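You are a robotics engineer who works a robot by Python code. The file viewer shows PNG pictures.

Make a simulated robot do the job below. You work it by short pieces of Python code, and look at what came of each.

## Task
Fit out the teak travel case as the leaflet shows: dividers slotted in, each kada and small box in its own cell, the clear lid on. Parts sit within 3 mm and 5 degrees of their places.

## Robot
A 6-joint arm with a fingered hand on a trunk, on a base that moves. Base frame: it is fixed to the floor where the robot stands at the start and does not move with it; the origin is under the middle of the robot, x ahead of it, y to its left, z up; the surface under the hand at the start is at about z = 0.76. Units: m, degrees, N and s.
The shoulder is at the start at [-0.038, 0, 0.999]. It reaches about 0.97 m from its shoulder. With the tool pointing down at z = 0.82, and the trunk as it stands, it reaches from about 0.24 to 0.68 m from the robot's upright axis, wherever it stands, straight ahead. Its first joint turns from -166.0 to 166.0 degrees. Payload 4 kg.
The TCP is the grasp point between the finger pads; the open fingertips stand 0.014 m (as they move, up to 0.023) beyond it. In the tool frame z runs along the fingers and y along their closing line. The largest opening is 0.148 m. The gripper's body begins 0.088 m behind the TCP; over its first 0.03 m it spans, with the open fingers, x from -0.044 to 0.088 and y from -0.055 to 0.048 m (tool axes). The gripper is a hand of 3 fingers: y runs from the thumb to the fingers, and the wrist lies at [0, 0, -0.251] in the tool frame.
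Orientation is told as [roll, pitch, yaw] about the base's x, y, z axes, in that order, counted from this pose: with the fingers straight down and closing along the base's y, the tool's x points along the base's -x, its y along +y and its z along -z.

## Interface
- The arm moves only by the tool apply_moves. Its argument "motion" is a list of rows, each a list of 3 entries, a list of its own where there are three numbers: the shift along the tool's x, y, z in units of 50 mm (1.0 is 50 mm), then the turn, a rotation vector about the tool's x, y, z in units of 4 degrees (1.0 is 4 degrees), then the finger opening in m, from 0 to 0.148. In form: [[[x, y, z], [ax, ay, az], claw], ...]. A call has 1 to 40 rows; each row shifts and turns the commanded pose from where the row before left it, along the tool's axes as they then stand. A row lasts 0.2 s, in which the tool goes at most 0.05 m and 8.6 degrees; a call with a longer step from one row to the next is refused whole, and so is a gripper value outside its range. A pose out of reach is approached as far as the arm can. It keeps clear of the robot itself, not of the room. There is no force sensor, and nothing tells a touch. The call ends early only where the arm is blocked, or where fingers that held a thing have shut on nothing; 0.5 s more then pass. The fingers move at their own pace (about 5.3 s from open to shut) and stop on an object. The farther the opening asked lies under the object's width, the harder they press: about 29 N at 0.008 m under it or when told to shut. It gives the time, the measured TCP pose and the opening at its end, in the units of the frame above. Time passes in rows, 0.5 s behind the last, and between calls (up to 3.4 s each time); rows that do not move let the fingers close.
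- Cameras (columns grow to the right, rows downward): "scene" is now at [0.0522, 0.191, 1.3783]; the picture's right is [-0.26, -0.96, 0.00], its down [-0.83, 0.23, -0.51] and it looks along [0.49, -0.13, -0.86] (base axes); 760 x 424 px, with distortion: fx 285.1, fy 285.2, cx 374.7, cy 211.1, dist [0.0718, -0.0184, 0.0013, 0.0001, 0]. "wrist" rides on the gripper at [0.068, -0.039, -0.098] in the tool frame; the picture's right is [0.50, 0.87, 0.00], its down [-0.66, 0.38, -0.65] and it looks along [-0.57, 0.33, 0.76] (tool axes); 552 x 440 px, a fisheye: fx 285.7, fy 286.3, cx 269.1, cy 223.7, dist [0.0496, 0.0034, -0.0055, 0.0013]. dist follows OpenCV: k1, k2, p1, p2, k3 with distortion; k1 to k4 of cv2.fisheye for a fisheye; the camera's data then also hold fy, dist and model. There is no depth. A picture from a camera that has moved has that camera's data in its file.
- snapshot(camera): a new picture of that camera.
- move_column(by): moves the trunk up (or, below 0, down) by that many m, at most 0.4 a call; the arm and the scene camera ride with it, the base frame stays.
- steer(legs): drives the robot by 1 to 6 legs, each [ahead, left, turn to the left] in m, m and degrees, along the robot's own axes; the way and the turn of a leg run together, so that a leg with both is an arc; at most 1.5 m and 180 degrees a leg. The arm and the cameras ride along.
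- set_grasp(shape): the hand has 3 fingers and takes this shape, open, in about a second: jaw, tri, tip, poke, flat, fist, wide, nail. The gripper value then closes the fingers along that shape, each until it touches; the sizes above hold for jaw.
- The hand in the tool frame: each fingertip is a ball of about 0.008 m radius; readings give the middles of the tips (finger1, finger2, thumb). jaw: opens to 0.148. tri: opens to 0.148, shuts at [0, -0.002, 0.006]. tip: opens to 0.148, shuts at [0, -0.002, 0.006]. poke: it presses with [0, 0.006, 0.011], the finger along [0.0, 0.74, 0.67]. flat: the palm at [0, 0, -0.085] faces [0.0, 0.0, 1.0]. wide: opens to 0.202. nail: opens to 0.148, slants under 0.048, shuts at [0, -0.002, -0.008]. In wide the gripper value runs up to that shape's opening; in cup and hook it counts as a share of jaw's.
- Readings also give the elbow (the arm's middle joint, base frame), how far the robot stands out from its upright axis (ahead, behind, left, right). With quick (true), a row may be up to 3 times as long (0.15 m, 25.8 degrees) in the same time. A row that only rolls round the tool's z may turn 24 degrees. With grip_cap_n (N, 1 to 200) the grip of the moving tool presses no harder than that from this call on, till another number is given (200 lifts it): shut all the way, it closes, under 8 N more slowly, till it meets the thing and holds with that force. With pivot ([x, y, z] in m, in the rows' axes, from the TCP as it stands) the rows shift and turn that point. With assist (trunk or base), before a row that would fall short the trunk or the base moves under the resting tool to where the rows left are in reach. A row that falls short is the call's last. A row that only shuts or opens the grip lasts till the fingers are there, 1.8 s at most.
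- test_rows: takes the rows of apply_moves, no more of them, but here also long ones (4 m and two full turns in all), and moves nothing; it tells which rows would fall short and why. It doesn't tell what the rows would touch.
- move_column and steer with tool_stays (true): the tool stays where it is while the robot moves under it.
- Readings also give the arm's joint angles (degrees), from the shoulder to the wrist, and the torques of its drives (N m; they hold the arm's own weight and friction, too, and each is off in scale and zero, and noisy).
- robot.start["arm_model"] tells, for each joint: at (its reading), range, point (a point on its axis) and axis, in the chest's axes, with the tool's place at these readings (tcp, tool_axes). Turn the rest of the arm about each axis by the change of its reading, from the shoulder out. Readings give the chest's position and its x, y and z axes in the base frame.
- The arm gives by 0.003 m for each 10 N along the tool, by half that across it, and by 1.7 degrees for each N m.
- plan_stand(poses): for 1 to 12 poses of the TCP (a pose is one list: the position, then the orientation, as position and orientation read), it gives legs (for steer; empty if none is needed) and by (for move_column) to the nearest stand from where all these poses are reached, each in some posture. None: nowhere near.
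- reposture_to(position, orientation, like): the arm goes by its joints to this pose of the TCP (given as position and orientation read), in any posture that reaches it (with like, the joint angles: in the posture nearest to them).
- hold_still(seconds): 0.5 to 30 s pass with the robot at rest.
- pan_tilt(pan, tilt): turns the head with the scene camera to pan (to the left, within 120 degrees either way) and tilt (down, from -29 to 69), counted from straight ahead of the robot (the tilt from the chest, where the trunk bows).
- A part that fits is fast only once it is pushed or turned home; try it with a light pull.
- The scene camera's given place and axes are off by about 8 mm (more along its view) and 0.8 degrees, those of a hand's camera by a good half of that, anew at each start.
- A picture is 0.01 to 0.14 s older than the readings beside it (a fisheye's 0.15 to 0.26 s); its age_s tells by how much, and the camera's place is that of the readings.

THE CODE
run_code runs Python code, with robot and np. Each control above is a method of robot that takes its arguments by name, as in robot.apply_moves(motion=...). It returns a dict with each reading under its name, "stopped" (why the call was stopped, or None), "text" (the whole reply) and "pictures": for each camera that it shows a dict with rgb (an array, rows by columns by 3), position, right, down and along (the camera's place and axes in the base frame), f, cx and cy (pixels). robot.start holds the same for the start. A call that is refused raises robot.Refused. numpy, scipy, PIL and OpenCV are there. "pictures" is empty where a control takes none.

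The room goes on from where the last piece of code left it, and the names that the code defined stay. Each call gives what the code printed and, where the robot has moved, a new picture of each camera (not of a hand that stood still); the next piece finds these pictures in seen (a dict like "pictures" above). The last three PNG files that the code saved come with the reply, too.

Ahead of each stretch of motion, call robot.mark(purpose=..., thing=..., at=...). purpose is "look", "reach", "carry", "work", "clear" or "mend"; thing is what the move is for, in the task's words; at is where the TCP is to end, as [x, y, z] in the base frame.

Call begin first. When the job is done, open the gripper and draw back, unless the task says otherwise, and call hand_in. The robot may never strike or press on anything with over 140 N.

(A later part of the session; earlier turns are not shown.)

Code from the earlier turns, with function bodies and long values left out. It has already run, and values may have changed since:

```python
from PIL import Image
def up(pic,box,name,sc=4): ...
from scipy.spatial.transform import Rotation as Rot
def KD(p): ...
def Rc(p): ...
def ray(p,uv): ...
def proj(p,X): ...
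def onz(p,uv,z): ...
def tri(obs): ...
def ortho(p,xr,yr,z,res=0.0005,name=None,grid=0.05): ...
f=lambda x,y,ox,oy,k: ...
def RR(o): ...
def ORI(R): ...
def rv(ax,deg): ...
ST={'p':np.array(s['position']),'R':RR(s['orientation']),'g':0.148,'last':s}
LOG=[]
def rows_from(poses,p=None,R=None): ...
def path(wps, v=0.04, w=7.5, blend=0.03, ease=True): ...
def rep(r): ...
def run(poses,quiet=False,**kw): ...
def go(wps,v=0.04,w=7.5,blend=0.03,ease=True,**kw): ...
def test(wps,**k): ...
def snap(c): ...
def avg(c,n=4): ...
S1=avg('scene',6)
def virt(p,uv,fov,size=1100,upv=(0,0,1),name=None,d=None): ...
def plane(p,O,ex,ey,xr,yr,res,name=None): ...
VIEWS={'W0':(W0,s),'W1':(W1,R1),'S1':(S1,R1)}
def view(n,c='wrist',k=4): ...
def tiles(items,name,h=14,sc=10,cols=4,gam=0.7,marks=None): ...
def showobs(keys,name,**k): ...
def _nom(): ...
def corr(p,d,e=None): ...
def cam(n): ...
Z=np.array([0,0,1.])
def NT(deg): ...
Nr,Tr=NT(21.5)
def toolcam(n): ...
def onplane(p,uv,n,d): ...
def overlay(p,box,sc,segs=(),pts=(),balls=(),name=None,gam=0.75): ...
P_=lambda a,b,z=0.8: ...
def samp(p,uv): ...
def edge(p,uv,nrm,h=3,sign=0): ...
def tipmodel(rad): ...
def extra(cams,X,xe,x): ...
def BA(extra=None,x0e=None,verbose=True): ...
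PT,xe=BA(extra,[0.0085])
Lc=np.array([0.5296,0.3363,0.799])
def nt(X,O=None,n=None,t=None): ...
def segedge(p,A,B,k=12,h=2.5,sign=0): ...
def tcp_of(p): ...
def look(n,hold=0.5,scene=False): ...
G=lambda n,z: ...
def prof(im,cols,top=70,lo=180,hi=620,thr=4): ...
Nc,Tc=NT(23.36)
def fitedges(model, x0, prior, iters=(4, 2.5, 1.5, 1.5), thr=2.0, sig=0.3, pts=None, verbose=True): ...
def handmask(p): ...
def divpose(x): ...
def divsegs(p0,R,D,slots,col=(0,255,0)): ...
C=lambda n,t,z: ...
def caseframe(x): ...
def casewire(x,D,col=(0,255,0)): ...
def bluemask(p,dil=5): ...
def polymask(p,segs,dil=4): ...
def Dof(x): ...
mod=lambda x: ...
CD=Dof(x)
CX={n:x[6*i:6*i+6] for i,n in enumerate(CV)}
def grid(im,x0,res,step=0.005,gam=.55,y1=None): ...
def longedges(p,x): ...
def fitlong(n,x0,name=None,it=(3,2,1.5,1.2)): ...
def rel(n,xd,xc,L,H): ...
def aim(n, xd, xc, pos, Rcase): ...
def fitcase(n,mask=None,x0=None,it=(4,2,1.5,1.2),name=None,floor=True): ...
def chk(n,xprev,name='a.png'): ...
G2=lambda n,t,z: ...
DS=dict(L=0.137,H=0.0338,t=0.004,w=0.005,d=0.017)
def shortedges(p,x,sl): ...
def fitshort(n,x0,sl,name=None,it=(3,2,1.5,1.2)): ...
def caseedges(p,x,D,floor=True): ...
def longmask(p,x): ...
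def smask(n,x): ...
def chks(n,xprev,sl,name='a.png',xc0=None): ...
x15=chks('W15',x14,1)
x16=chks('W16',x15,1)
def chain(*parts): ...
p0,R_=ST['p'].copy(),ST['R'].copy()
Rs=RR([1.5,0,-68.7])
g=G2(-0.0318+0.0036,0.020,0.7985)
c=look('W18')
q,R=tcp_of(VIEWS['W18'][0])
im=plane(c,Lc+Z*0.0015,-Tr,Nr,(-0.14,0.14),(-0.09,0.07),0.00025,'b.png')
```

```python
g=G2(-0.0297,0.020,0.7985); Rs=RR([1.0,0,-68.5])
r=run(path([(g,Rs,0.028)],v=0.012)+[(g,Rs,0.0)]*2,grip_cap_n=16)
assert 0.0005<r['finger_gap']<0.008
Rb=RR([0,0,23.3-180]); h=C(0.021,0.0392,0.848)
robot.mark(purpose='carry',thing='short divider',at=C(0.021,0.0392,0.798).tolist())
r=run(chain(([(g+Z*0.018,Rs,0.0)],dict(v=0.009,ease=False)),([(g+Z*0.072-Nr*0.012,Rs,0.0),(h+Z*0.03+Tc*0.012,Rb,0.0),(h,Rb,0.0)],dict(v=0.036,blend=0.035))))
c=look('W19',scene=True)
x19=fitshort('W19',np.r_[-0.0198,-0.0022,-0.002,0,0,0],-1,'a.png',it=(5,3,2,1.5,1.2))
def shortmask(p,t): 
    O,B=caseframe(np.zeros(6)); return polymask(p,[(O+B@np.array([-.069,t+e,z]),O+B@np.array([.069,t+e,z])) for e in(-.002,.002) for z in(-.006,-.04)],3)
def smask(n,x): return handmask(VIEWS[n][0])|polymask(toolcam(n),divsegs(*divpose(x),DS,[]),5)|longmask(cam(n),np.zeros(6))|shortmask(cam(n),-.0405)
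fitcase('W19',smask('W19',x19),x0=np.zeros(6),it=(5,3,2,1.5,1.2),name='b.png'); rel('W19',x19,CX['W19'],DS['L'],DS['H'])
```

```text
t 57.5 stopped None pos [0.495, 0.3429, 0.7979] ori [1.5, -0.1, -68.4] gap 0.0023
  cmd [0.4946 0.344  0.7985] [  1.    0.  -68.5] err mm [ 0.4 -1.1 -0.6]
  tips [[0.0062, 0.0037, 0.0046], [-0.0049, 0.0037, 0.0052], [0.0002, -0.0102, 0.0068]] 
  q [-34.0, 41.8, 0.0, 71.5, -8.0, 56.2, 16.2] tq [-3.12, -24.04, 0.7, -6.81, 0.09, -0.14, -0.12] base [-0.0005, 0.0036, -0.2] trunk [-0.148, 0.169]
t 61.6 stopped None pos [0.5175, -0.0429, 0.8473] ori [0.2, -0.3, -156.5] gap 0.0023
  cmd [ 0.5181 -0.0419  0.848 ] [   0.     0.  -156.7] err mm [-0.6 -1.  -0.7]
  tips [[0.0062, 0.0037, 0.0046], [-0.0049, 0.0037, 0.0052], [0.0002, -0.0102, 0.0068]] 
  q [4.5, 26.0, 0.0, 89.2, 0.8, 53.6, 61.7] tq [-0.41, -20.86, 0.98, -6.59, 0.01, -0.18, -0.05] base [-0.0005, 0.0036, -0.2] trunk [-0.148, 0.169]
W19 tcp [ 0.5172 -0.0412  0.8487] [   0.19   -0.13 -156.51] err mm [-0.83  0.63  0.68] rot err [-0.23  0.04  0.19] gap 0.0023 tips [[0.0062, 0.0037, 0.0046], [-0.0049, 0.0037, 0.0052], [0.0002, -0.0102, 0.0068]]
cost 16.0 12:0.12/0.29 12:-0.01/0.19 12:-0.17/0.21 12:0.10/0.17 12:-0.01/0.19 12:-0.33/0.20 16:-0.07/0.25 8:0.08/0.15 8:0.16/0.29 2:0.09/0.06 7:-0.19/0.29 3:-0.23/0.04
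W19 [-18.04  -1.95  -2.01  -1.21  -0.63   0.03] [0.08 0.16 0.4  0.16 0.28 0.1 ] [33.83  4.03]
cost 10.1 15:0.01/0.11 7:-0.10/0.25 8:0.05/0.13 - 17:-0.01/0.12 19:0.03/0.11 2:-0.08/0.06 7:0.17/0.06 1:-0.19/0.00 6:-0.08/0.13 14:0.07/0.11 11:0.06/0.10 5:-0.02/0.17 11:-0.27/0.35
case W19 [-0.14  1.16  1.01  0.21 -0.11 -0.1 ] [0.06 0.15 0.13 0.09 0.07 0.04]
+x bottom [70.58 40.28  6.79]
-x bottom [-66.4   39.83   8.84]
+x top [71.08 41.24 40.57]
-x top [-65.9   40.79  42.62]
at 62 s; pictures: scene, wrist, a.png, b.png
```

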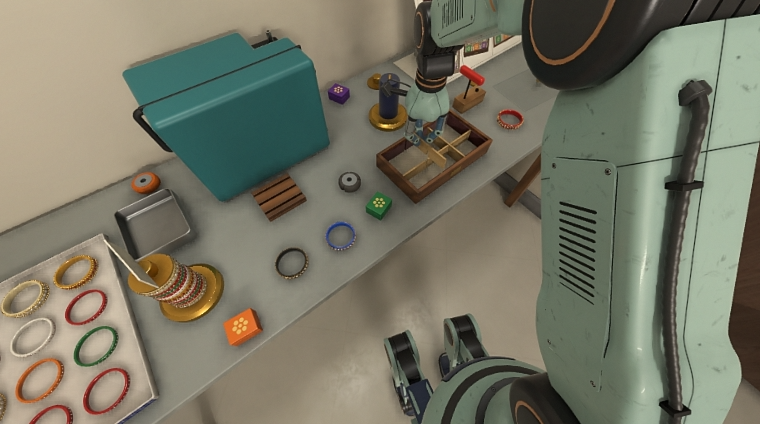

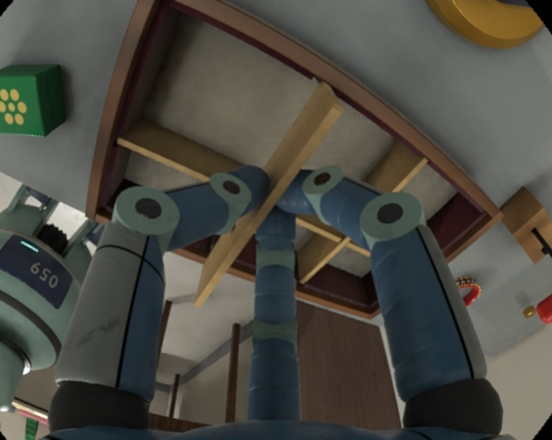

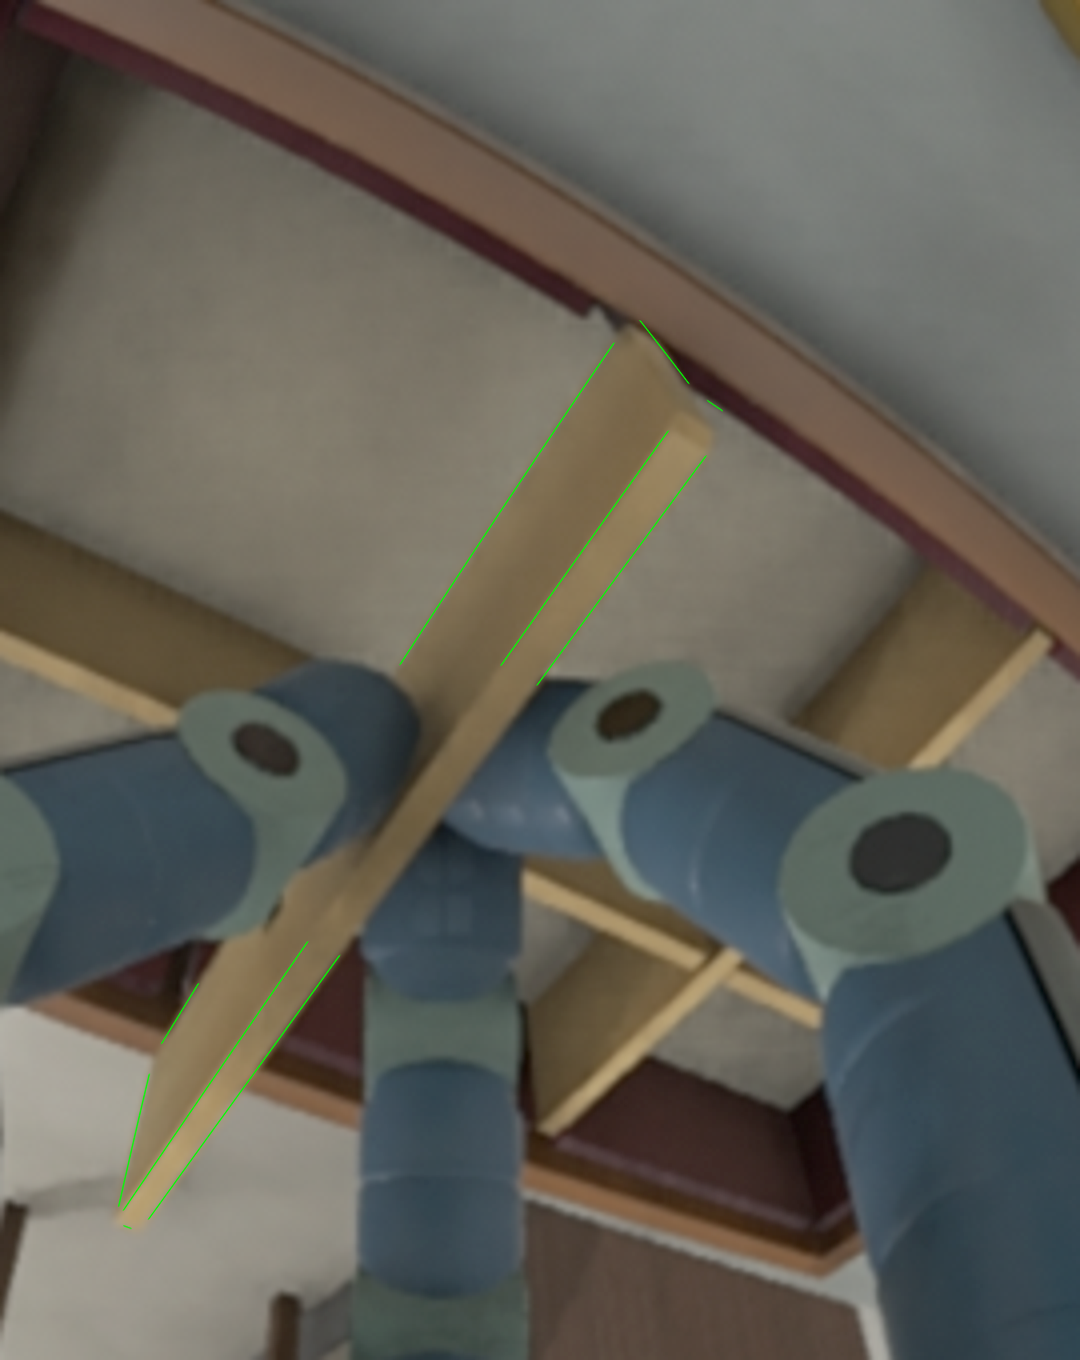

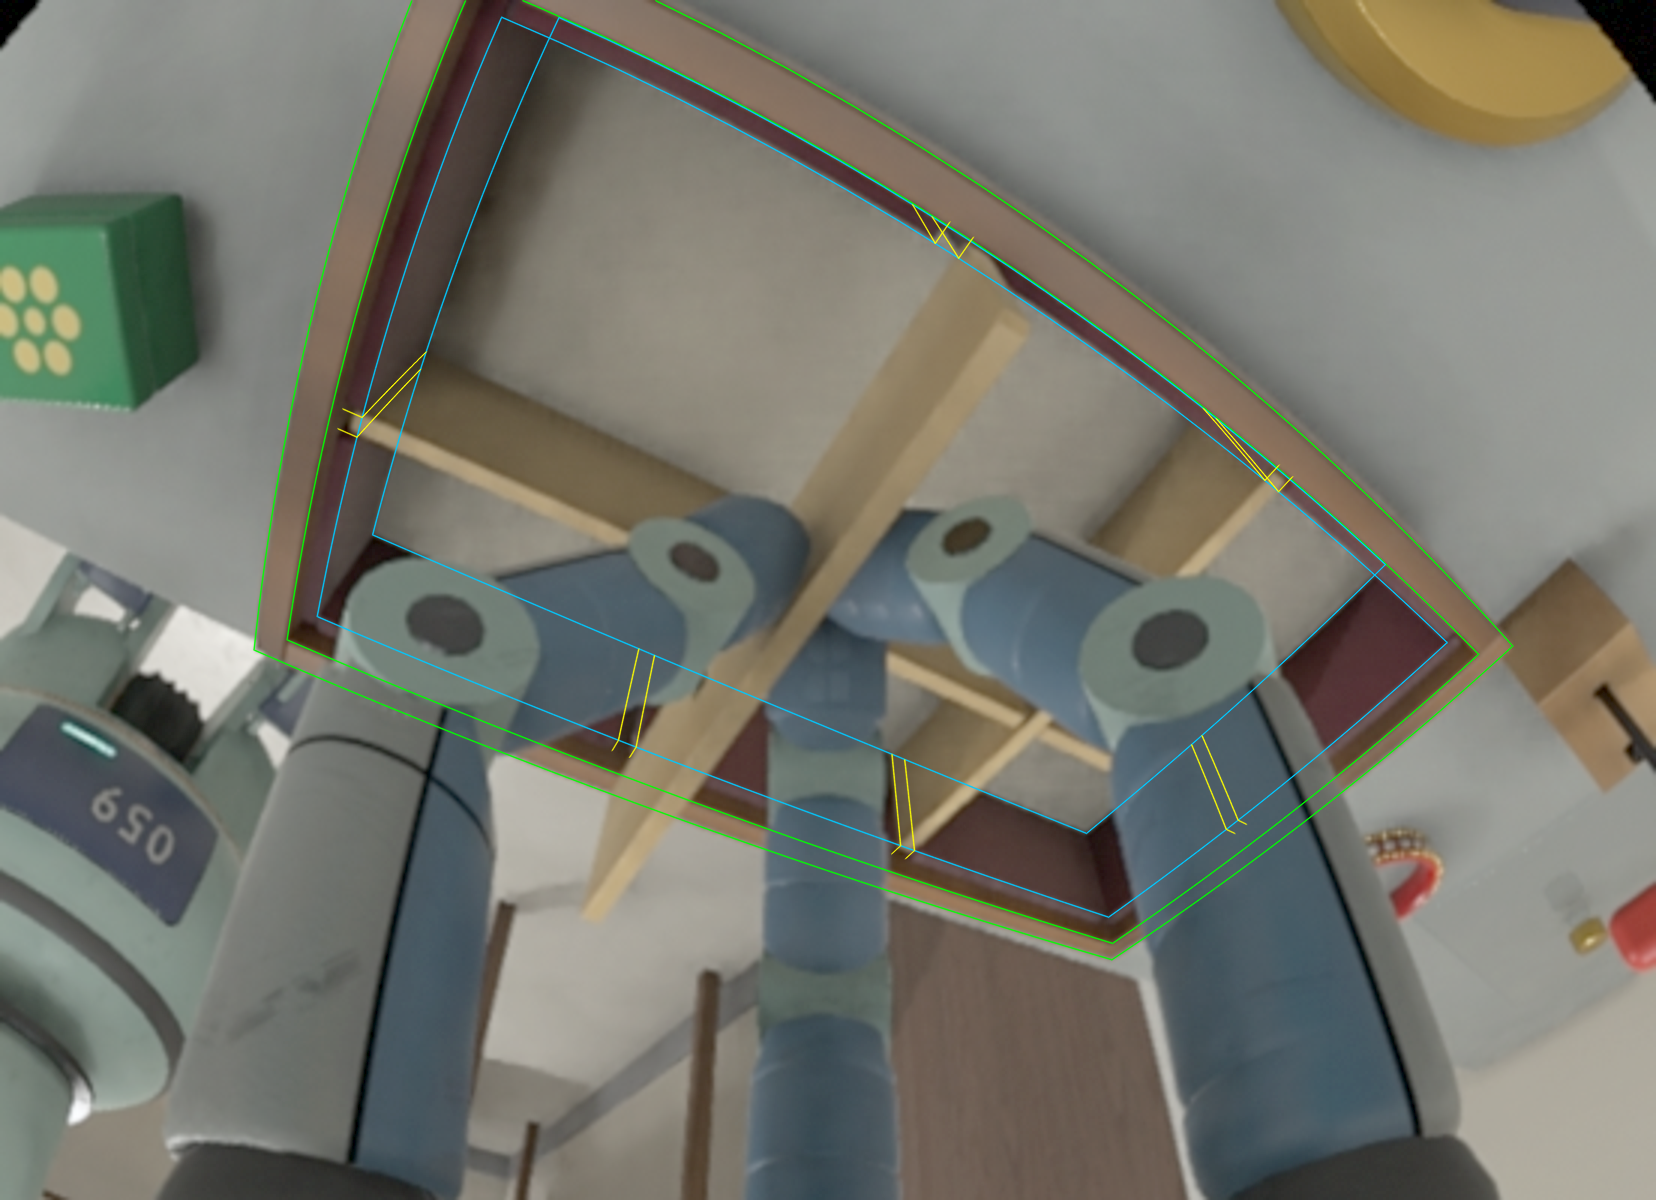

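```python
_se=shortedges
def shortedges(p,x,sl):
    E=_se(p,x,sl)
    if sl<0:
        if '_w' not in p:
            w=dict(p); w.pop('_f',None); a=p['rgb'].astype(np.float32); w['_f']=np.repeat((a[...,1]-a[...,2])[...,None],3,2); p['_w']=w
        p0,R=divpose(x); F=lambda a,b,c:p0+R@np.array([a,b,c]); L,H,t=DS['L']/2,x[6],x[7]/2
        E=E[:-2]+[(p['_w'],F(L,t,.003),F(L,t,H-.004),8,0),(p,F(L,-t*.4,0),F(L,t*.4,0),3,0)]
    return E
x19=fitshort('W19',np.r_[-0.0206,-0.002,-0.002,np.radians(-1.2),0,0],-1,None,it=(2,1.5,1.2,1.2)); rel('W19',x19,CX['W19'],DS['L'],DS['H'])
tc=toolcam('W19'); sg=[e[1:3] for e in shortedges(tc,x19,-1)]
Image.fromarray(np.hstack([overlay(tc,(295,65,360,135),10,sg),overlay(tc,(185,245,250,315),10,sg)])).save('a.png')
```

```text
cost 13.7 12:0.09/0.31 12:-0.03/0.18 12:-0.17/0.26 12:0.17/0.13 12:0.11/0.11 12:-0.26/0.15 16:0.06/0.22 8:-0.04/0.13 8:0.10/0.29 2:0.07/0.05 7:-0.03/0.41 3:-0.07/0.06
W19 [-19.79  -1.98  -2.05  -1.3    0.31  -0.26] [0.07 0.13 0.33 0.15 0.21 0.08] [33.83  4.03]
+x bottom [69.39 40.62  7.95]
-x bottom [-67.61  39.45   7.78]
+x top [69.33 41.62 41.73]
-x top [-67.66  40.45  41.56]
at 62 s; pictures: a.png
```

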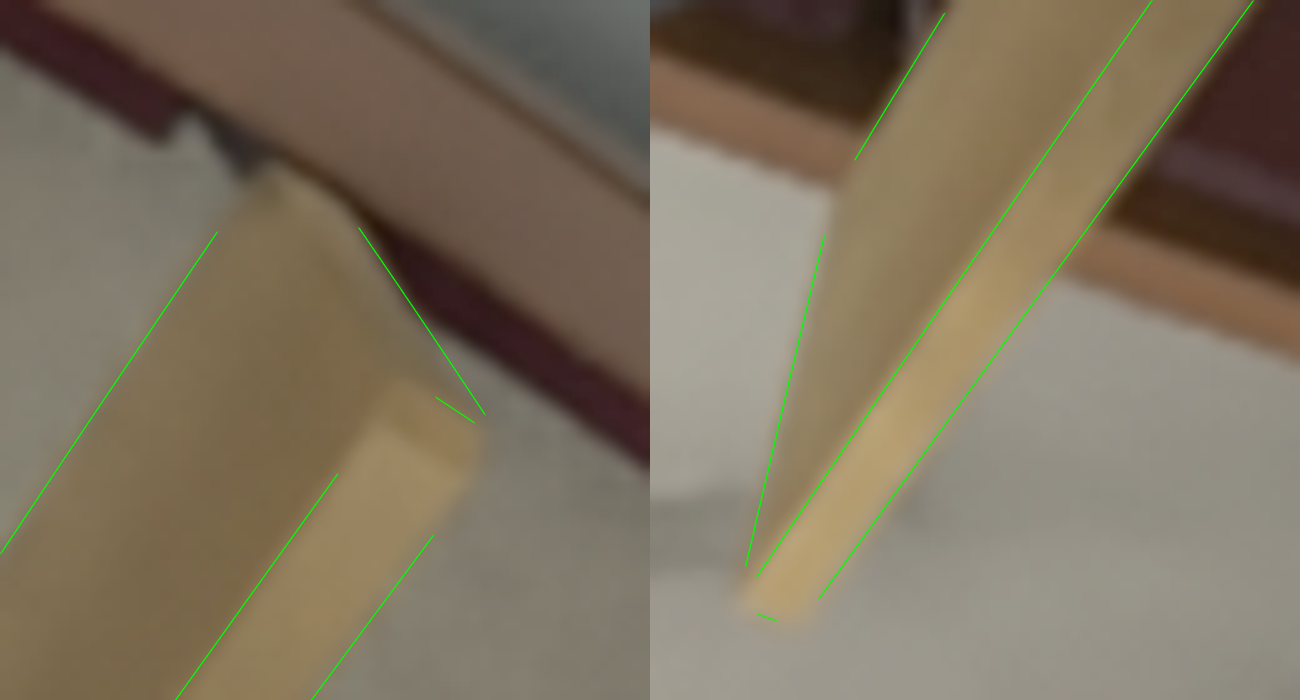

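```python
RS2=np.diag([1.,-1,-1])
q,R=aim('W19',x19,CX['W19'],(0,CD['ts'],DS['H']+0.002),RS2); print(q,ORI(R))
r=go([(q,R,0.0)],v=0.005,w=2)
def chks(n,xprev,sl,name='a.png',it=(2,1.5,1.2)):
    c=look(n); x=fitshort(n,xprev,sl,it=it)
    fitcase(n,smask(n,x),x0=np.zeros(6),it=(5,3,2,1.5,1.2)); rel(n,x,CX[n],DS['L'],DS['H']); print('as held before'); rel(n,xprev,CX[n],DS['L'],DS['H'])
    overlay(c,(170,50,400,320),4,name=name,gam=.6); return x
x20=chks('W20',x19,-1)
```

```text
[ 0.5175 -0.0428  0.8421] [  -1.7003   -0.0872 -157.1824]
t 63.0 stopped None pos [0.517, -0.0448, 0.8426] ori [-1.9, -0.1, -157.2] gap 0.0023
  cmd [ 0.5175 -0.0428  0.8421] [  -1.7003   -0.0872 -157.1824] err mm [-0.5 -2.   0.5]
  tips [[0.0062, 0.0037, 0.0046], [-0.0049, 0.0037, 0.0052], [0.0002, -0.0102, 0.0068]] 
  q [5.5, 27.0, 0.0, 88.5, 3.1, 54.3, 60.0] tq [-0.04, -20.51, 0.86, -6.84, 0.16, 0.0, -0.15] base [-0.0005, 0.0036, -0.2] trunk [-0.148, 0.169]
W20 tcp [ 0.5182 -0.0438  0.8422] [  -1.78   -0.19 -157.2 ] err mm [ 0.64 -1.03  0.09] rot err [ 0.03  0.12 -0.01] gap 0.0023 tips [[0.0062, 0.0037, 0.0046], [-0.0049, 0.0037, 0.0052], [0.0002, -0.0102, 0.0068]]
cost 15.1 12:0.07/0.36 12:-0.08/0.17 12:-0.30/0.34 12:0.16/0.10 12:0.21/0.17 12:-0.21/0.15 16:0.07/0.28 8:-0.14/0.25 8:0.08/0.29 2:0.06/0.00 6:-0.02/0.09 3:-0.02/0.03
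W20 [-19.77  -1.98  -1.98  -1.28   0.39  -0.28] [0.07 0.13 0.32 0.15 0.21 0.08] [33.84  4.04]
cost 9.5 9:0.13/0.09 6:-0.06/0.09 8:-0.00/0.10 - 18:-0.04/0.09 21:-0.01/0.15 1:-0.03/0.00 8:0.20/0.06 - 7:-0.19/0.07 13:-0.03/0.13 11:-0.04/0.08 1:0.04/0.00 8:-0.12/0.55
case W20 [ 0.35 -0.26 -0.01  0.19 -0.04 -0.09] [0.06 0.14 0.12 0.09 0.06 0.05]
+x bottom [68.8  39.81  2.6 ]
-x bottom [-68.2   40.28   2.17]
+x top [68.69 39.63 36.4 ]
-x top [-68.31  40.1   35.97]
as held before
+x bottom [68.72 39.78  2.56]
-x bottom [-68.28  40.29   2.34]
+x top [68.67 39.61 36.36]
-x top [-68.33  40.12  36.14]
at 64 s; pictures: scene, wrist, a.png
```

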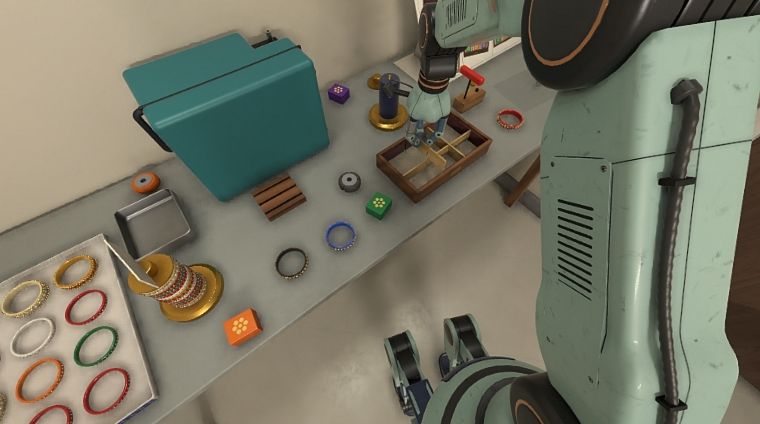

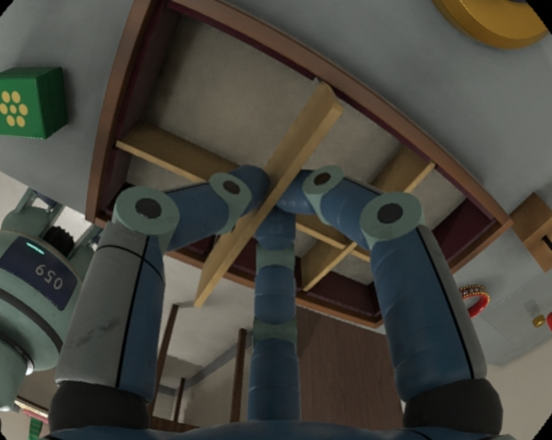

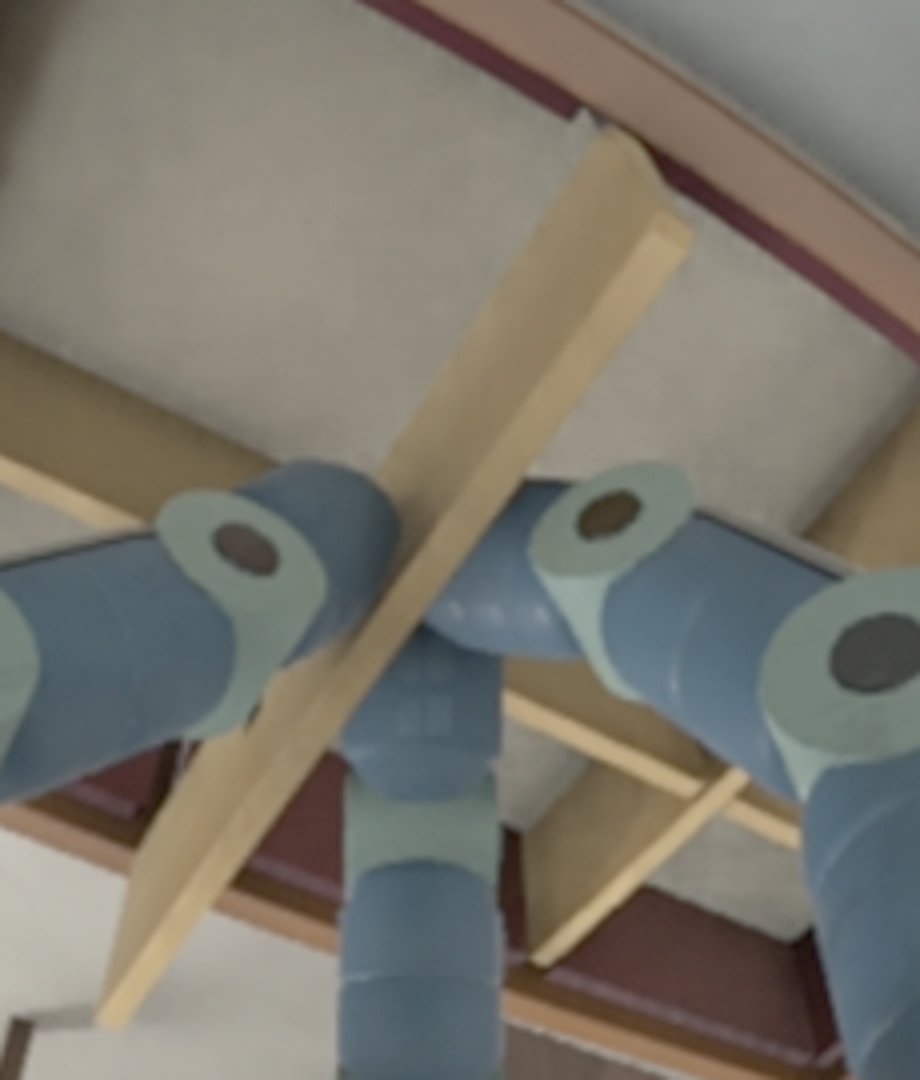

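```python
robot.mark(purpose='work',thing='short divider',at=(ST['p']-Z*0.043).tolist())
q=ST['p']-Nc*0.0002+Tc*0.0002; R=ST['R']
r=go([(q-Z*0.0012,R,0.0),(q-Z*0.017,R,0.0)],v=0.003,w=1,blend=0.0005)
x21=chks('W21',x20,-1)
```

```text
t 65.6 stopped None pos [0.517, -0.0442, 0.8254] ori [-1.7, -0.2, -157.3] gap 0.0023
  cmd [ 0.5173 -0.0427  0.8251] [  -1.7003   -0.0872 -157.1824] err mm [-0.3 -1.5  0.3]
  tips [[0.0062, 0.0037, 0.0046], [-0.0049, 0.0037, 0.0052], [0.0002, -0.0102, 0.0068]] 
  q [5.4, 28.4, 0.0, 89.1, 3.2, 52.2, 59.9] tq [0.34, -20.34, 0.86, -6.7, 0.13, 0.02, -0.16] base [-0.0005, 0.0036, -0.2] trunk [-0.148, 0.169]
W21 tcp [ 0.5178 -0.0432  0.8254] [  -1.75   -0.18 -157.21] err mm [ 0.51 -0.55  0.29] rot err [ 0.01  0.1  -0.03] gap 0.0023 tips [[0.0062, 0.0037, 0.0046], [-0.0049, 0.0037, 0.0052], [0.0002, -0.0102, 0.0068]]
cost 18.6 12:-0.06/0.35 12:-0.05/0.14 12:-0.07/0.24 12:0.15/0.11 12:0.27/0.15 12:-0.37/0.15 16:-0.14/0.37 8:0.12/0.13 8:0.00/0.31 2:0.02/0.07 6:-0.23/0.50 2:-0.25/0.25
W21 [-19.78  -1.3   -0.17  -0.86  -1.24   0.19] [0.1  0.18 0.46 0.17 0.33 0.12] [33.81  4.06]
cost 12.5 16:-0.10/0.11 7:-0.06/0.04 7:0.37/0.17 - 18:-0.08/0.10 19:0.05/0.09 1:0.86/0.00 9:0.13/0.09 - 6:-0.27/0.12 12:-0.02/0.11 11:-0.03/0.10 2:-0.16/0.02 11:0.23/0.41
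case W21 [ 0.49  0.22  0.17  0.11  0.07 -0.11] [0.06 0.15 0.11 0.09 0.06 0.05]
+x bottom [ 67.53  39.1  -17.99]
-x bottom [-69.42  40.6  -14.76]
+x top [68.32 38.63 15.8 ]
-x top [-68.63  40.13  19.03]
as held before
+x bottom [ 68.55  39.98 -14.2 ]
-x bottom [-68.45  40.45 -14.9 ]
+x top [68.37 39.77 19.6 ]
-x top [-68.62  40.23  18.9 ]
at 66 s; pictures: scene, wrist, a.png
```

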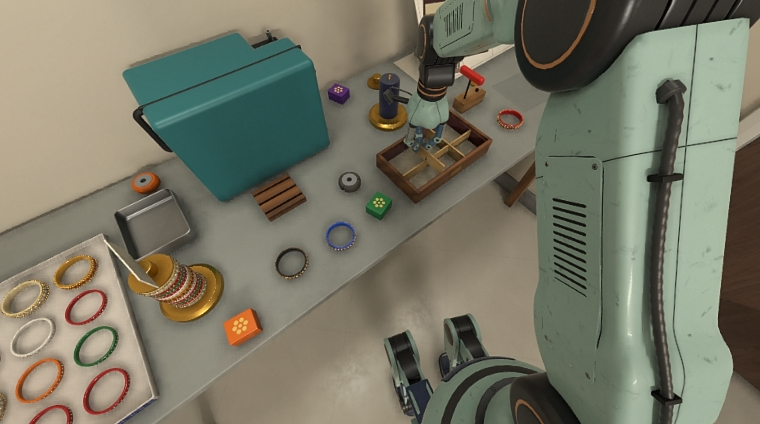

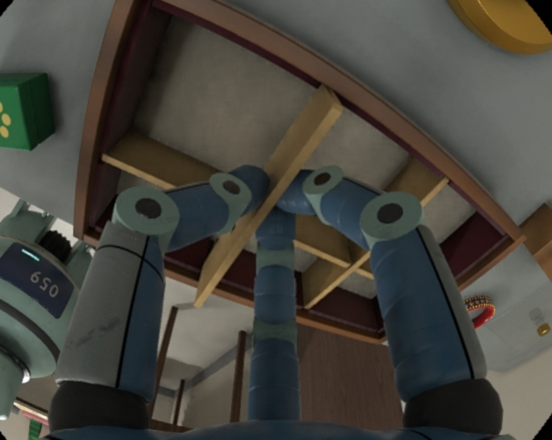

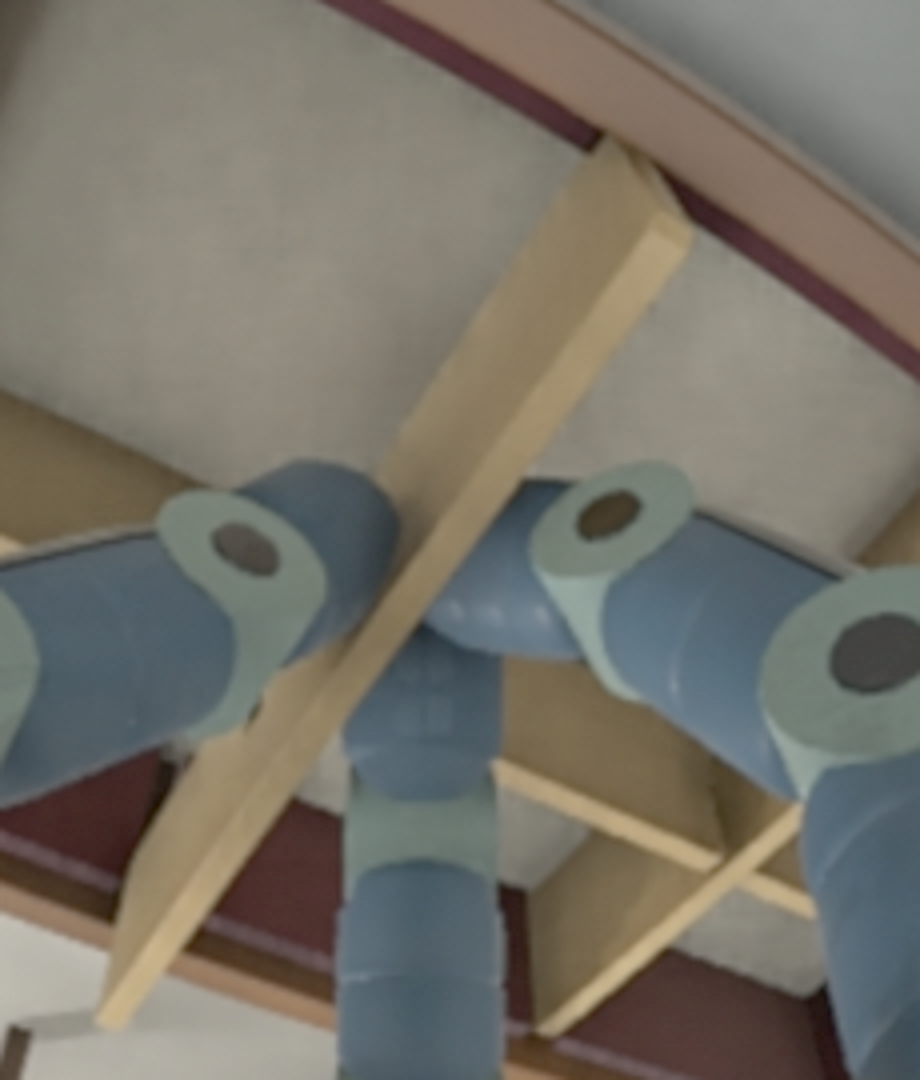

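```python
r=go([(ST['p']-Z*0.0264+Tc*0.0001,ST['R'],0.0)],v=0.005,w=1)
c=look('W22'); fitcase('W22',smask('W22',x20),x0=np.zeros(6),it=(5,3,2,1.5,1.2)); rel('W22',x20,CX['W22'],DS['L'],DS['H'])
overlay(c,(170,50,400,320),4,name='a.png',gam=.6)
# sizes and places of the things to pack, from pictures already taken
ims=[]
for n,O in(('W13',[0.357,0.200,0.772]),('S1',[0.357,0.200,0.772]),('S1',[0.323,0.320,0.772]),('W1',[0.590,-0.357,0.772]),('W0',PT['green']),('W13',PT['green']),('S1',[0.215,0.425,0.789]),('W7',[0.805,0.115,0.789])):
    ims.append(grid(plane(cam(n),O,[0,-1,0],[1,0,0],(-.05,.0499),(-.05,.05),.00025),-.05,.00025,.01,.8,.05))
Image.fromarray(np.vstack([np.hstack(ims[:4]),np.hstack(ims[4:])])).save('b.png')
```

```text
t 67.7 stopped None pos [0.5174, -0.0433, 0.7986] ori [-1.7, -0.2, -157.2] gap 0.0023
  cmd [ 0.5172 -0.0426  0.7987] [  -1.7003   -0.0872 -157.1824] err mm [ 0.2 -0.7 -0.1]
  tips [[0.0062, 0.0037, 0.0046], [-0.0049, 0.0037, 0.0052], [0.0002, -0.0102, 0.0068]] 
  q [5.4, 30.7, 0.0, 89.9, 3.3, 49.2, 59.7] tq [-0.14, -21.57, 0.67, -6.15, 0.15, -0.14, -0.11] base [-0.0005, 0.0036, -0.2] trunk [-0.148, 0.169]
W22 tcp [ 0.518  -0.0443  0.7988] [  -1.71   -0.16 -157.18] err mm [ 0.75 -1.73  0.09] rot err [-0.02  0.07  0.  ] gap 0.0023 tips [[0.0062, 0.0037, 0.0046], [-0.0049, 0.0037, 0.0052], [0.0002, -0.0102, 0.0068]]
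cost 18.8 16:-0.18/0.12 10:-0.08/0.12 5:0.41/0.05 6:0.33/0.50 17:-0.02/0.15 19:-0.02/0.14 1:0.24/0.00 10:0.15/0.22 - 5:-0.48/0.03 14:-0.11/0.17 12:-0.08/0.12 2:0.08/0.01 13:0.13/0.28
case W22 [ 0.14 -0.96  0.23  0.1   0.   -0.11] [0.05 0.16 0.09 0.07 0.06 0.04]
+x bottom [ 68.63  40.06 -40.92]
-x bottom [-68.36  40.43 -41.5 ]
+x top [68.49 39.87 -7.12]
-x top [-68.51  40.24  -7.7 ]
at 68 s; pictures: scene, wrist, a.png, b.png
```

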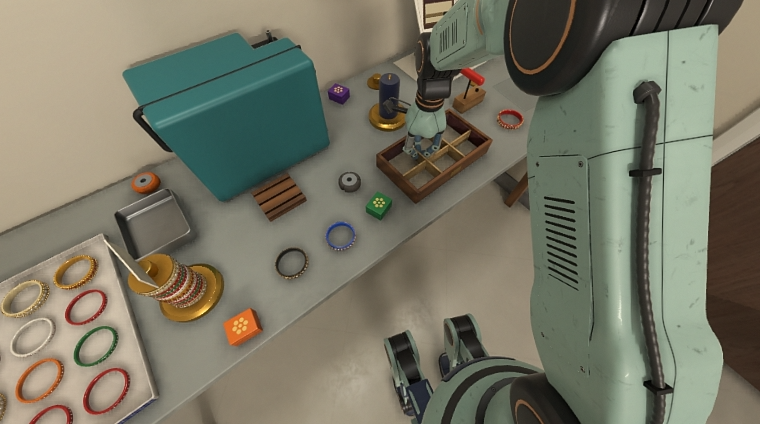

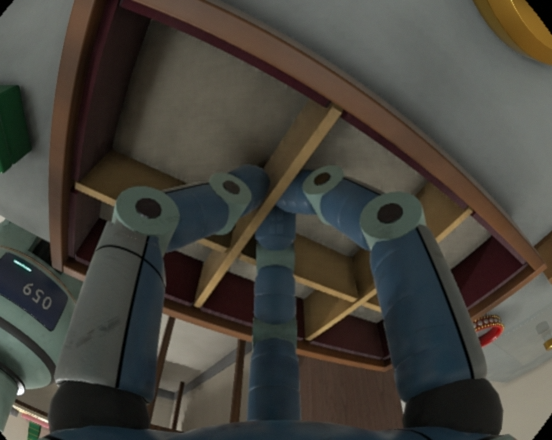

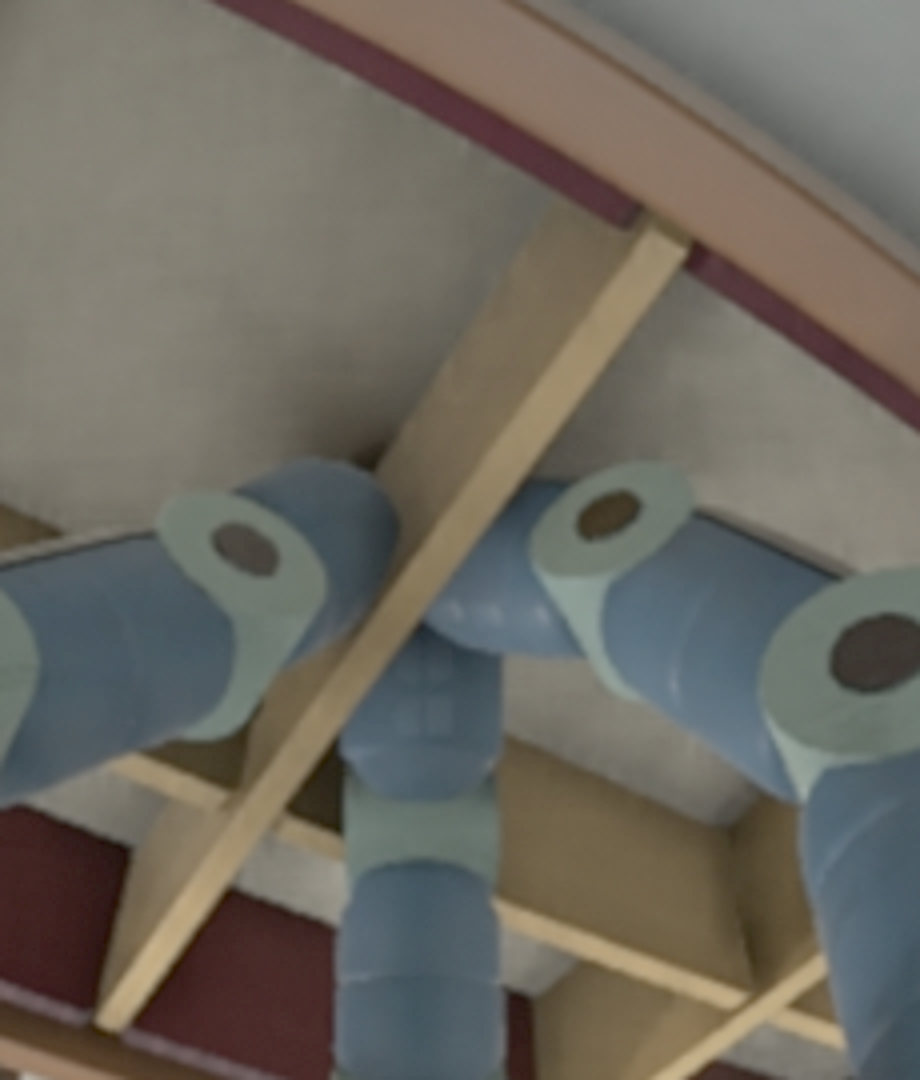

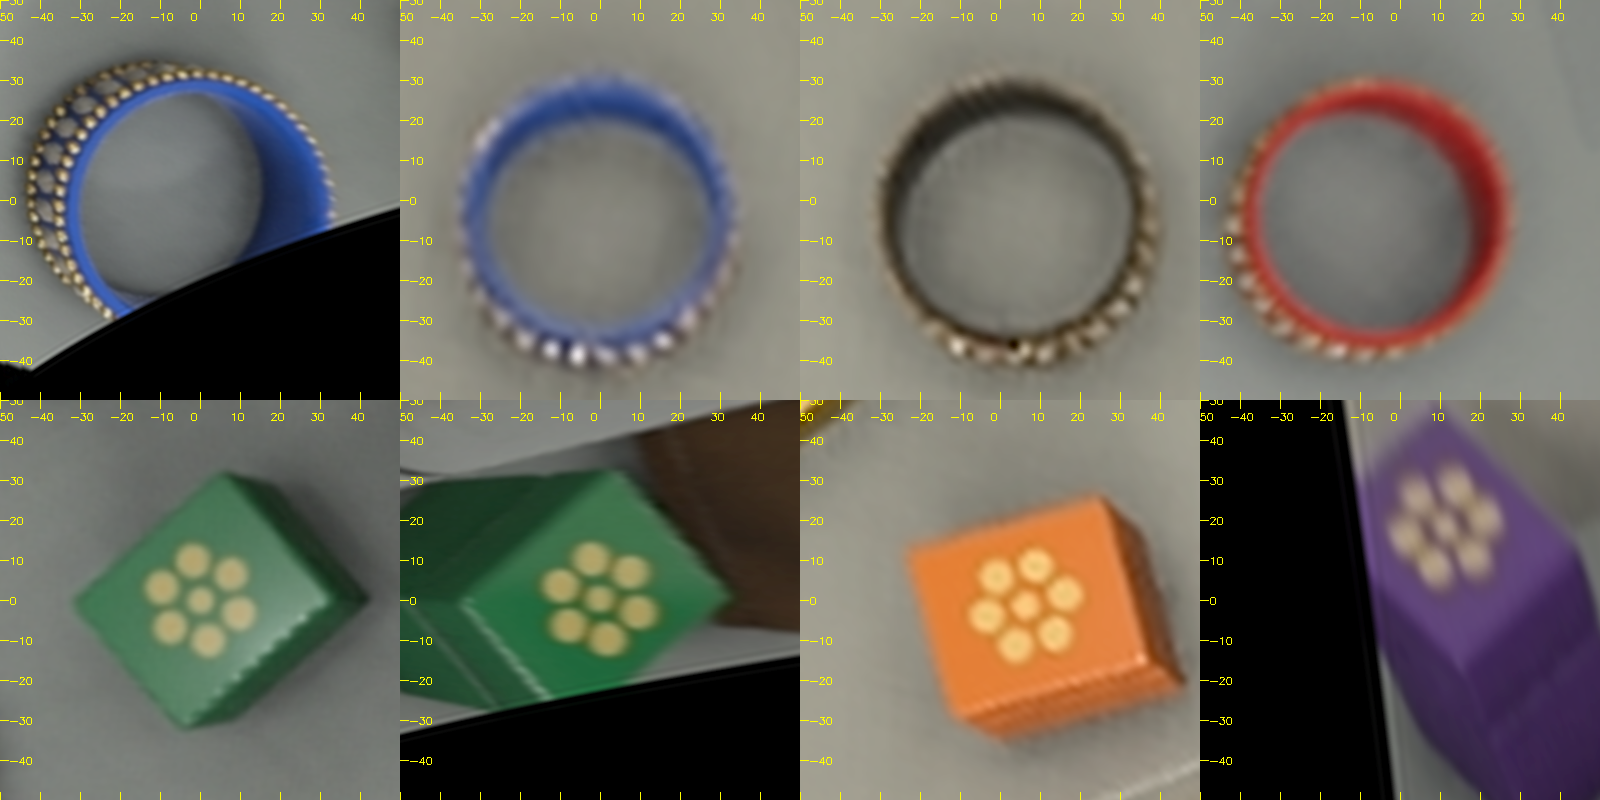

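```python
p0,R_=ST['p'].copy(),ST['R'].copy()
robot.mark(purpose='clear',thing='short divider',at=(p0+Z*0.03).tolist())
r=run(chain([(p0,R_,0.018)],([(p0+Z*0.032,R_,0.018)],dict(v=0.02))),quiet=True)
Rgr=RR([0,0,-49]); gb=np.r_[PT['green'][:2],0.7945]-Rgr[:,1]*0.0185
robot.mark(purpose='reach',thing='green box',at=gb.tolist())
r=go([(p0+Z*0.055+Tc*0.015,rv(Z,12)@R_,0.078),(gb+Z*0.058-Tc*0.01,rv(Z,-6)@Rgr,0.078),(gb+Z*0.032,Rgr,0.078)],v=0.03,w=8.2,blend=0.03)
c=look('W23')
overlay(c,(130,60,430,330),4,name='a.png')
Image.fromarray(grid(plane(c,np.r_[PT['green'][:2],0.7895],-Rgr[:,0],Rgr[:,1],(-.05,.05),(-.04,.04),.0001),-.05,.0001,.005,.8,.04)).save('b.png')
```

```text
t 73.5 stopped None pos [0.3898, 0.0813, 0.8264] ori [0.0, -0.3, -48.8] gap 0.0773
  cmd [0.3898 0.0824 0.8265] [  0.   0. -49.] err mm [-0.  -1.1 -0.1]
  tips [[0.0401, 0.0226, 0.0058], [-0.0409, 0.0244, 0.0062], [0.0, -0.0474, 0.006]] 
  q [-11.5, 13.3, 0.0, 117.3, -4.0, 38.2, -26.7] tq [-1.35, -15.61, 1.03, -5.72, 0.0, 0.0, -0.05] base [-0.0005, 0.0036, -0.2] trunk [-0.148, 0.169]
W23 tcp [0.389  0.0812 0.8255] [ -0.02  -0.26 -48.98] err mm [-0.79 -1.15 -1.01] rot err [-0.21 -0.15  0.02] gap 0.0773 tips [[0.0401, 0.0226, 0.0058], [-0.0409, 0.0244, 0.0062], [0.0, -0.0474, 0.006]]
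at 74 s; pictures: scene, wrist, a.png, b.png
```

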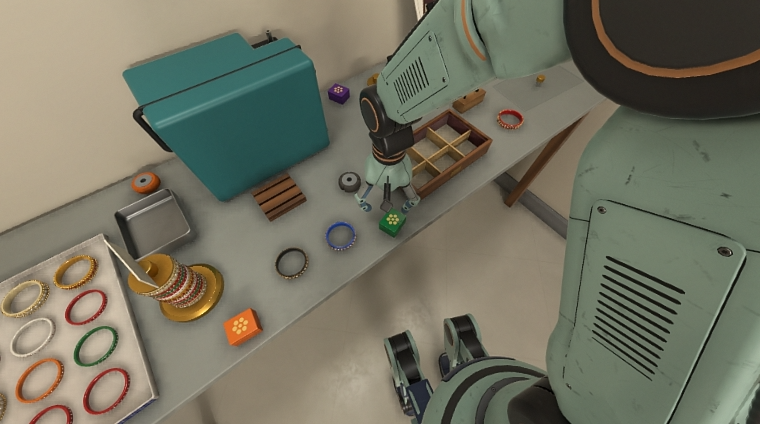

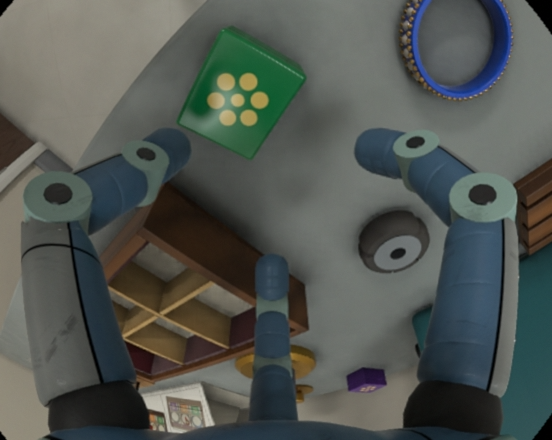

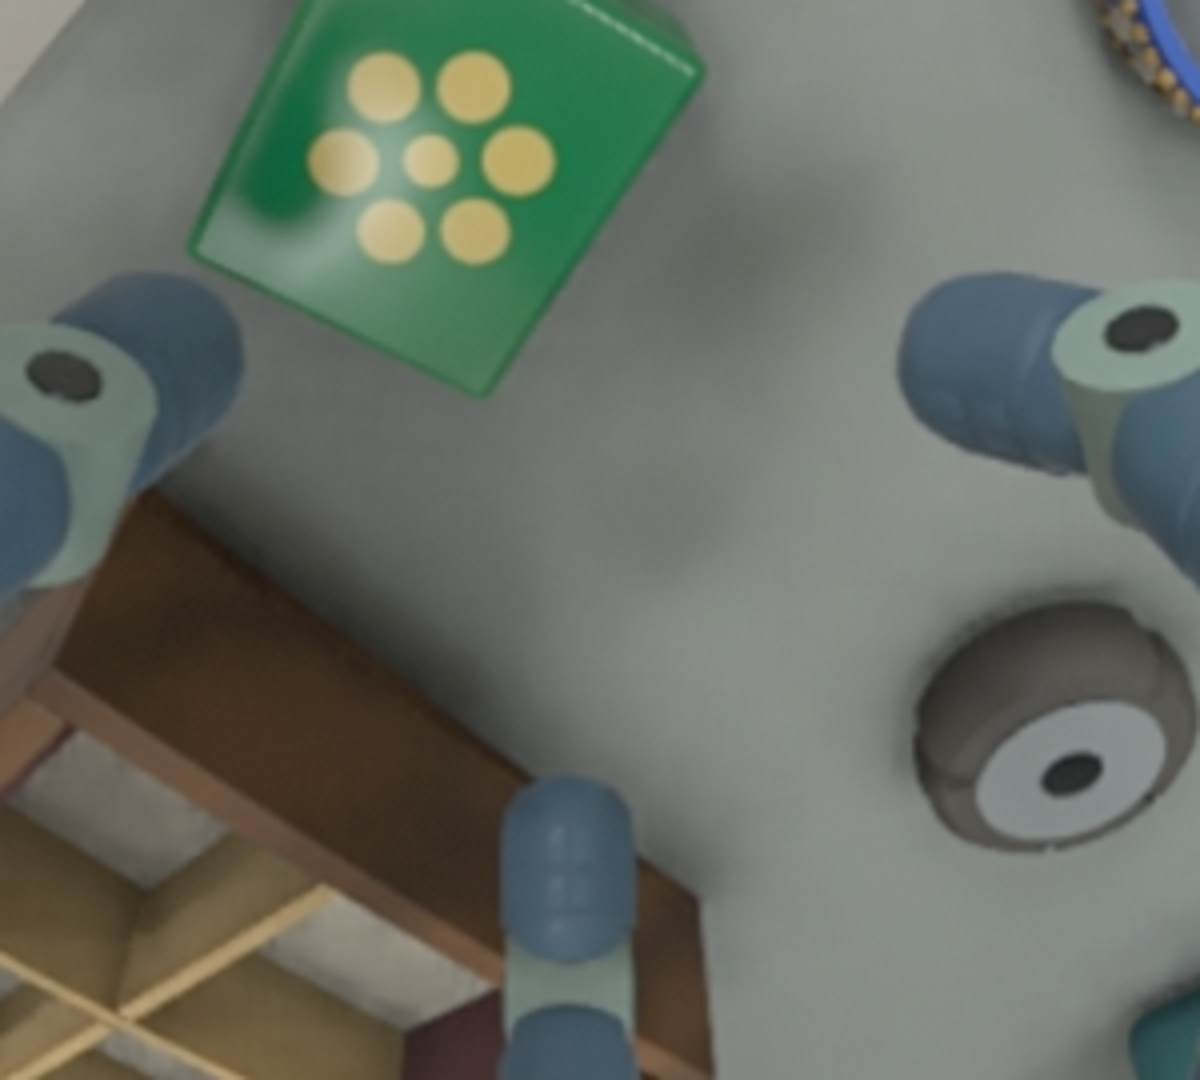

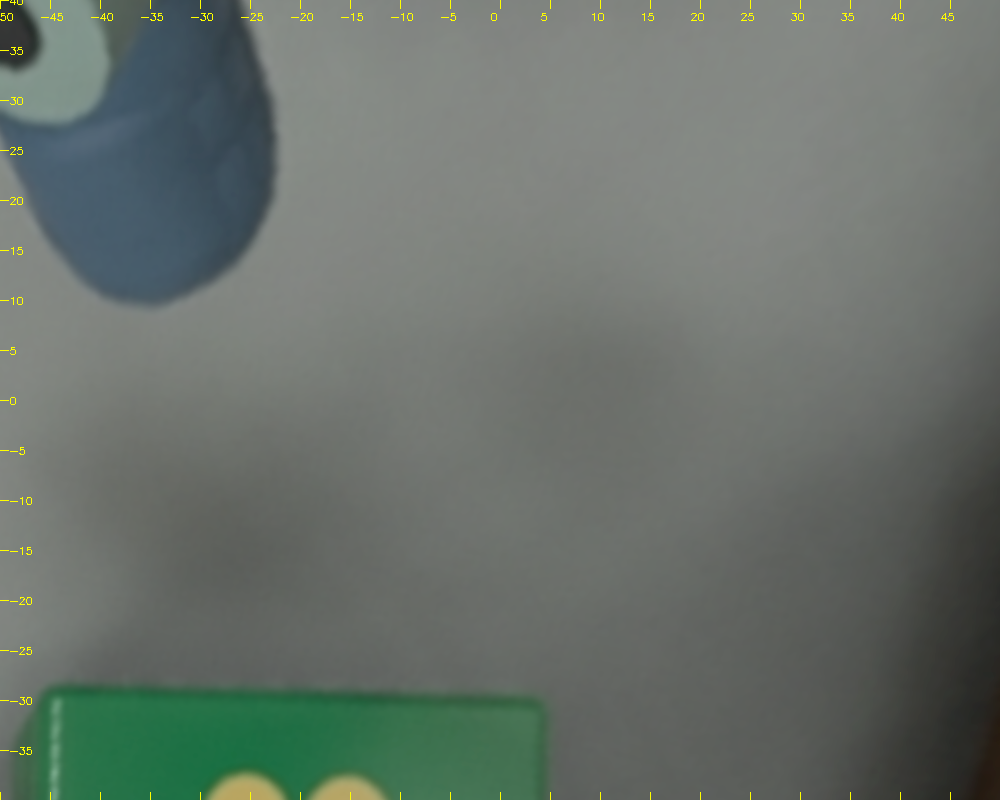

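```python
S23=view('S23','scene'); print(LOG[-1]['text'][:300])
d=np.abs(S23['rgb'].astype(int)-S1['rgb'].astype(int)).sum(2); Image.fromarray(np.clip(d*2,0,255).astype(np.uint8)).resize((1520,848)).save('a.png')
BX=dict(a=0.050,b=0.041,h=0.030)
def dots(p,X,rad=0.016):
    uv=proj(p,X)[0]; r_=np.linalg.norm(proj(p,X+Rc(p)[0]*rad)[0]-uv)*1.25; a=p['rgb'].astype(float)
    return uv,r_
def boxpose(x): return np.array(x[:3]),Rot.from_rotvec(x[3:6]).as_matrix()
def boxedges(p,x,Rb,D):
    p0,R=boxpose(x); R=R@Rb; F=lambda a,b,c:p0+R@np.array([a,b,c]); cc=R.T@(p['position']-p0); E=[]
    for ax,(hf,ot) in enumerate(((D['a']/2,D['b']/2),(D['b']/2,D['a']/2))):
        for s_ in(-1,1):
            z=0.0006 if cc[ax]*s_<(0.025,0.0205)[ax] else D['h']-0.0006
            A=[0,0,z];B=[0,0,z];A[ax]=B[ax]=s_*hf;A[1-ax]=-ot+.004;B[1-ax]=ot-.004;E.append((p,F(*A),F(*B),16,0))
    return E
gc=onz(c,(237.5,100),0.7895)[0]; print(gc)
x0=np.r_[gc,0,0,np.radians(-1.5),0.05,0.041,0.03]
x,sd=fitedges(lambda x:boxedges(c,x,Rgr,dict(a=x[6],b=x[7],h=x[8])),x0,lambda x:(x-x0)/[.003,.003,.0001,.001,.001,.05,.003,.003,.003],pts=lambda x:(proj(c,x[:3])[0]-(237.3,100))/.3)
print(x[:3],np.degrees(x[3:6]),x[6:]*1000,sd*1000)
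overlay(c,(160,10,330,175),6,[e[1:3] for e in boxedges(c,x,Rgr,dict(a=x[6],b=x[7],h=x[8]))],pts=[x[:3]],name='b.png')
print(tri([(c,(237.3,100)),(cam('S23'),(392.6,219.2))])); tiles([('g',cam('S23'),proj(cam('S23'),gc)[0]),('grey',c,proj(c,PT['grey'])[0])],'c.png',cols=2)
fitcase('W23',None,x0=np.zeros(6),it=(4,3,2,1.5),floor=False); xg=x
```

```text
time_s: 73.5
position: [0.3898, 0.0813, 0.8264]
orientation: [0.0, -0.3, -48.8]
finger_gap: 0.0773
shape: jaw
fingertips: [[0.0401, 0.0226, 0.0058], [-0.0409, 0.0244, 0.0062], [0.0, -0.0474, 0.006]]
joint angles: [-11.5, 13.3, 0.0, 117.3, -4.0, 38.2, -26.7]
joint torques: [-1.35, -15.61, 1.03, -5.72
[0.3525 0.0771 0.7895]
cost 5.3 12:-0.04/0.07 16:-0.05/0.13 16:-0.03/0.08 16:0.01/0.09
[0.3521 0.0772 0.7895] [ 0.0061  0.006  -1.3955] [49.0821 43.0158 38.7764] [0.1937 0.2106 0.1    1.0074 1.0072 3.5842 0.5834 0.1117 5.9443]
(array([0.3547, 0.0748, 0.7802]), [0.0003488584386761024, 0.0003488584386761058])
cost 40.3 13:-0.13/0.59 11:-0.21/0.27 24:-0.05/0.18 14:0.42/0.38 4:0.18/0.12 4:-1.31/0.03 13:0.32/0.23 6:0.33/0.04 14:-0.23/0.17 5:-0.35/0.04
case W23 [ 1.53 -2.02 -1.98 -0.07 -0.33  0.2 ] [0.19 0.29 0.23 0.07 0.11 0.09]
at 74 s; pictures: a.png, b.png, c.png
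```

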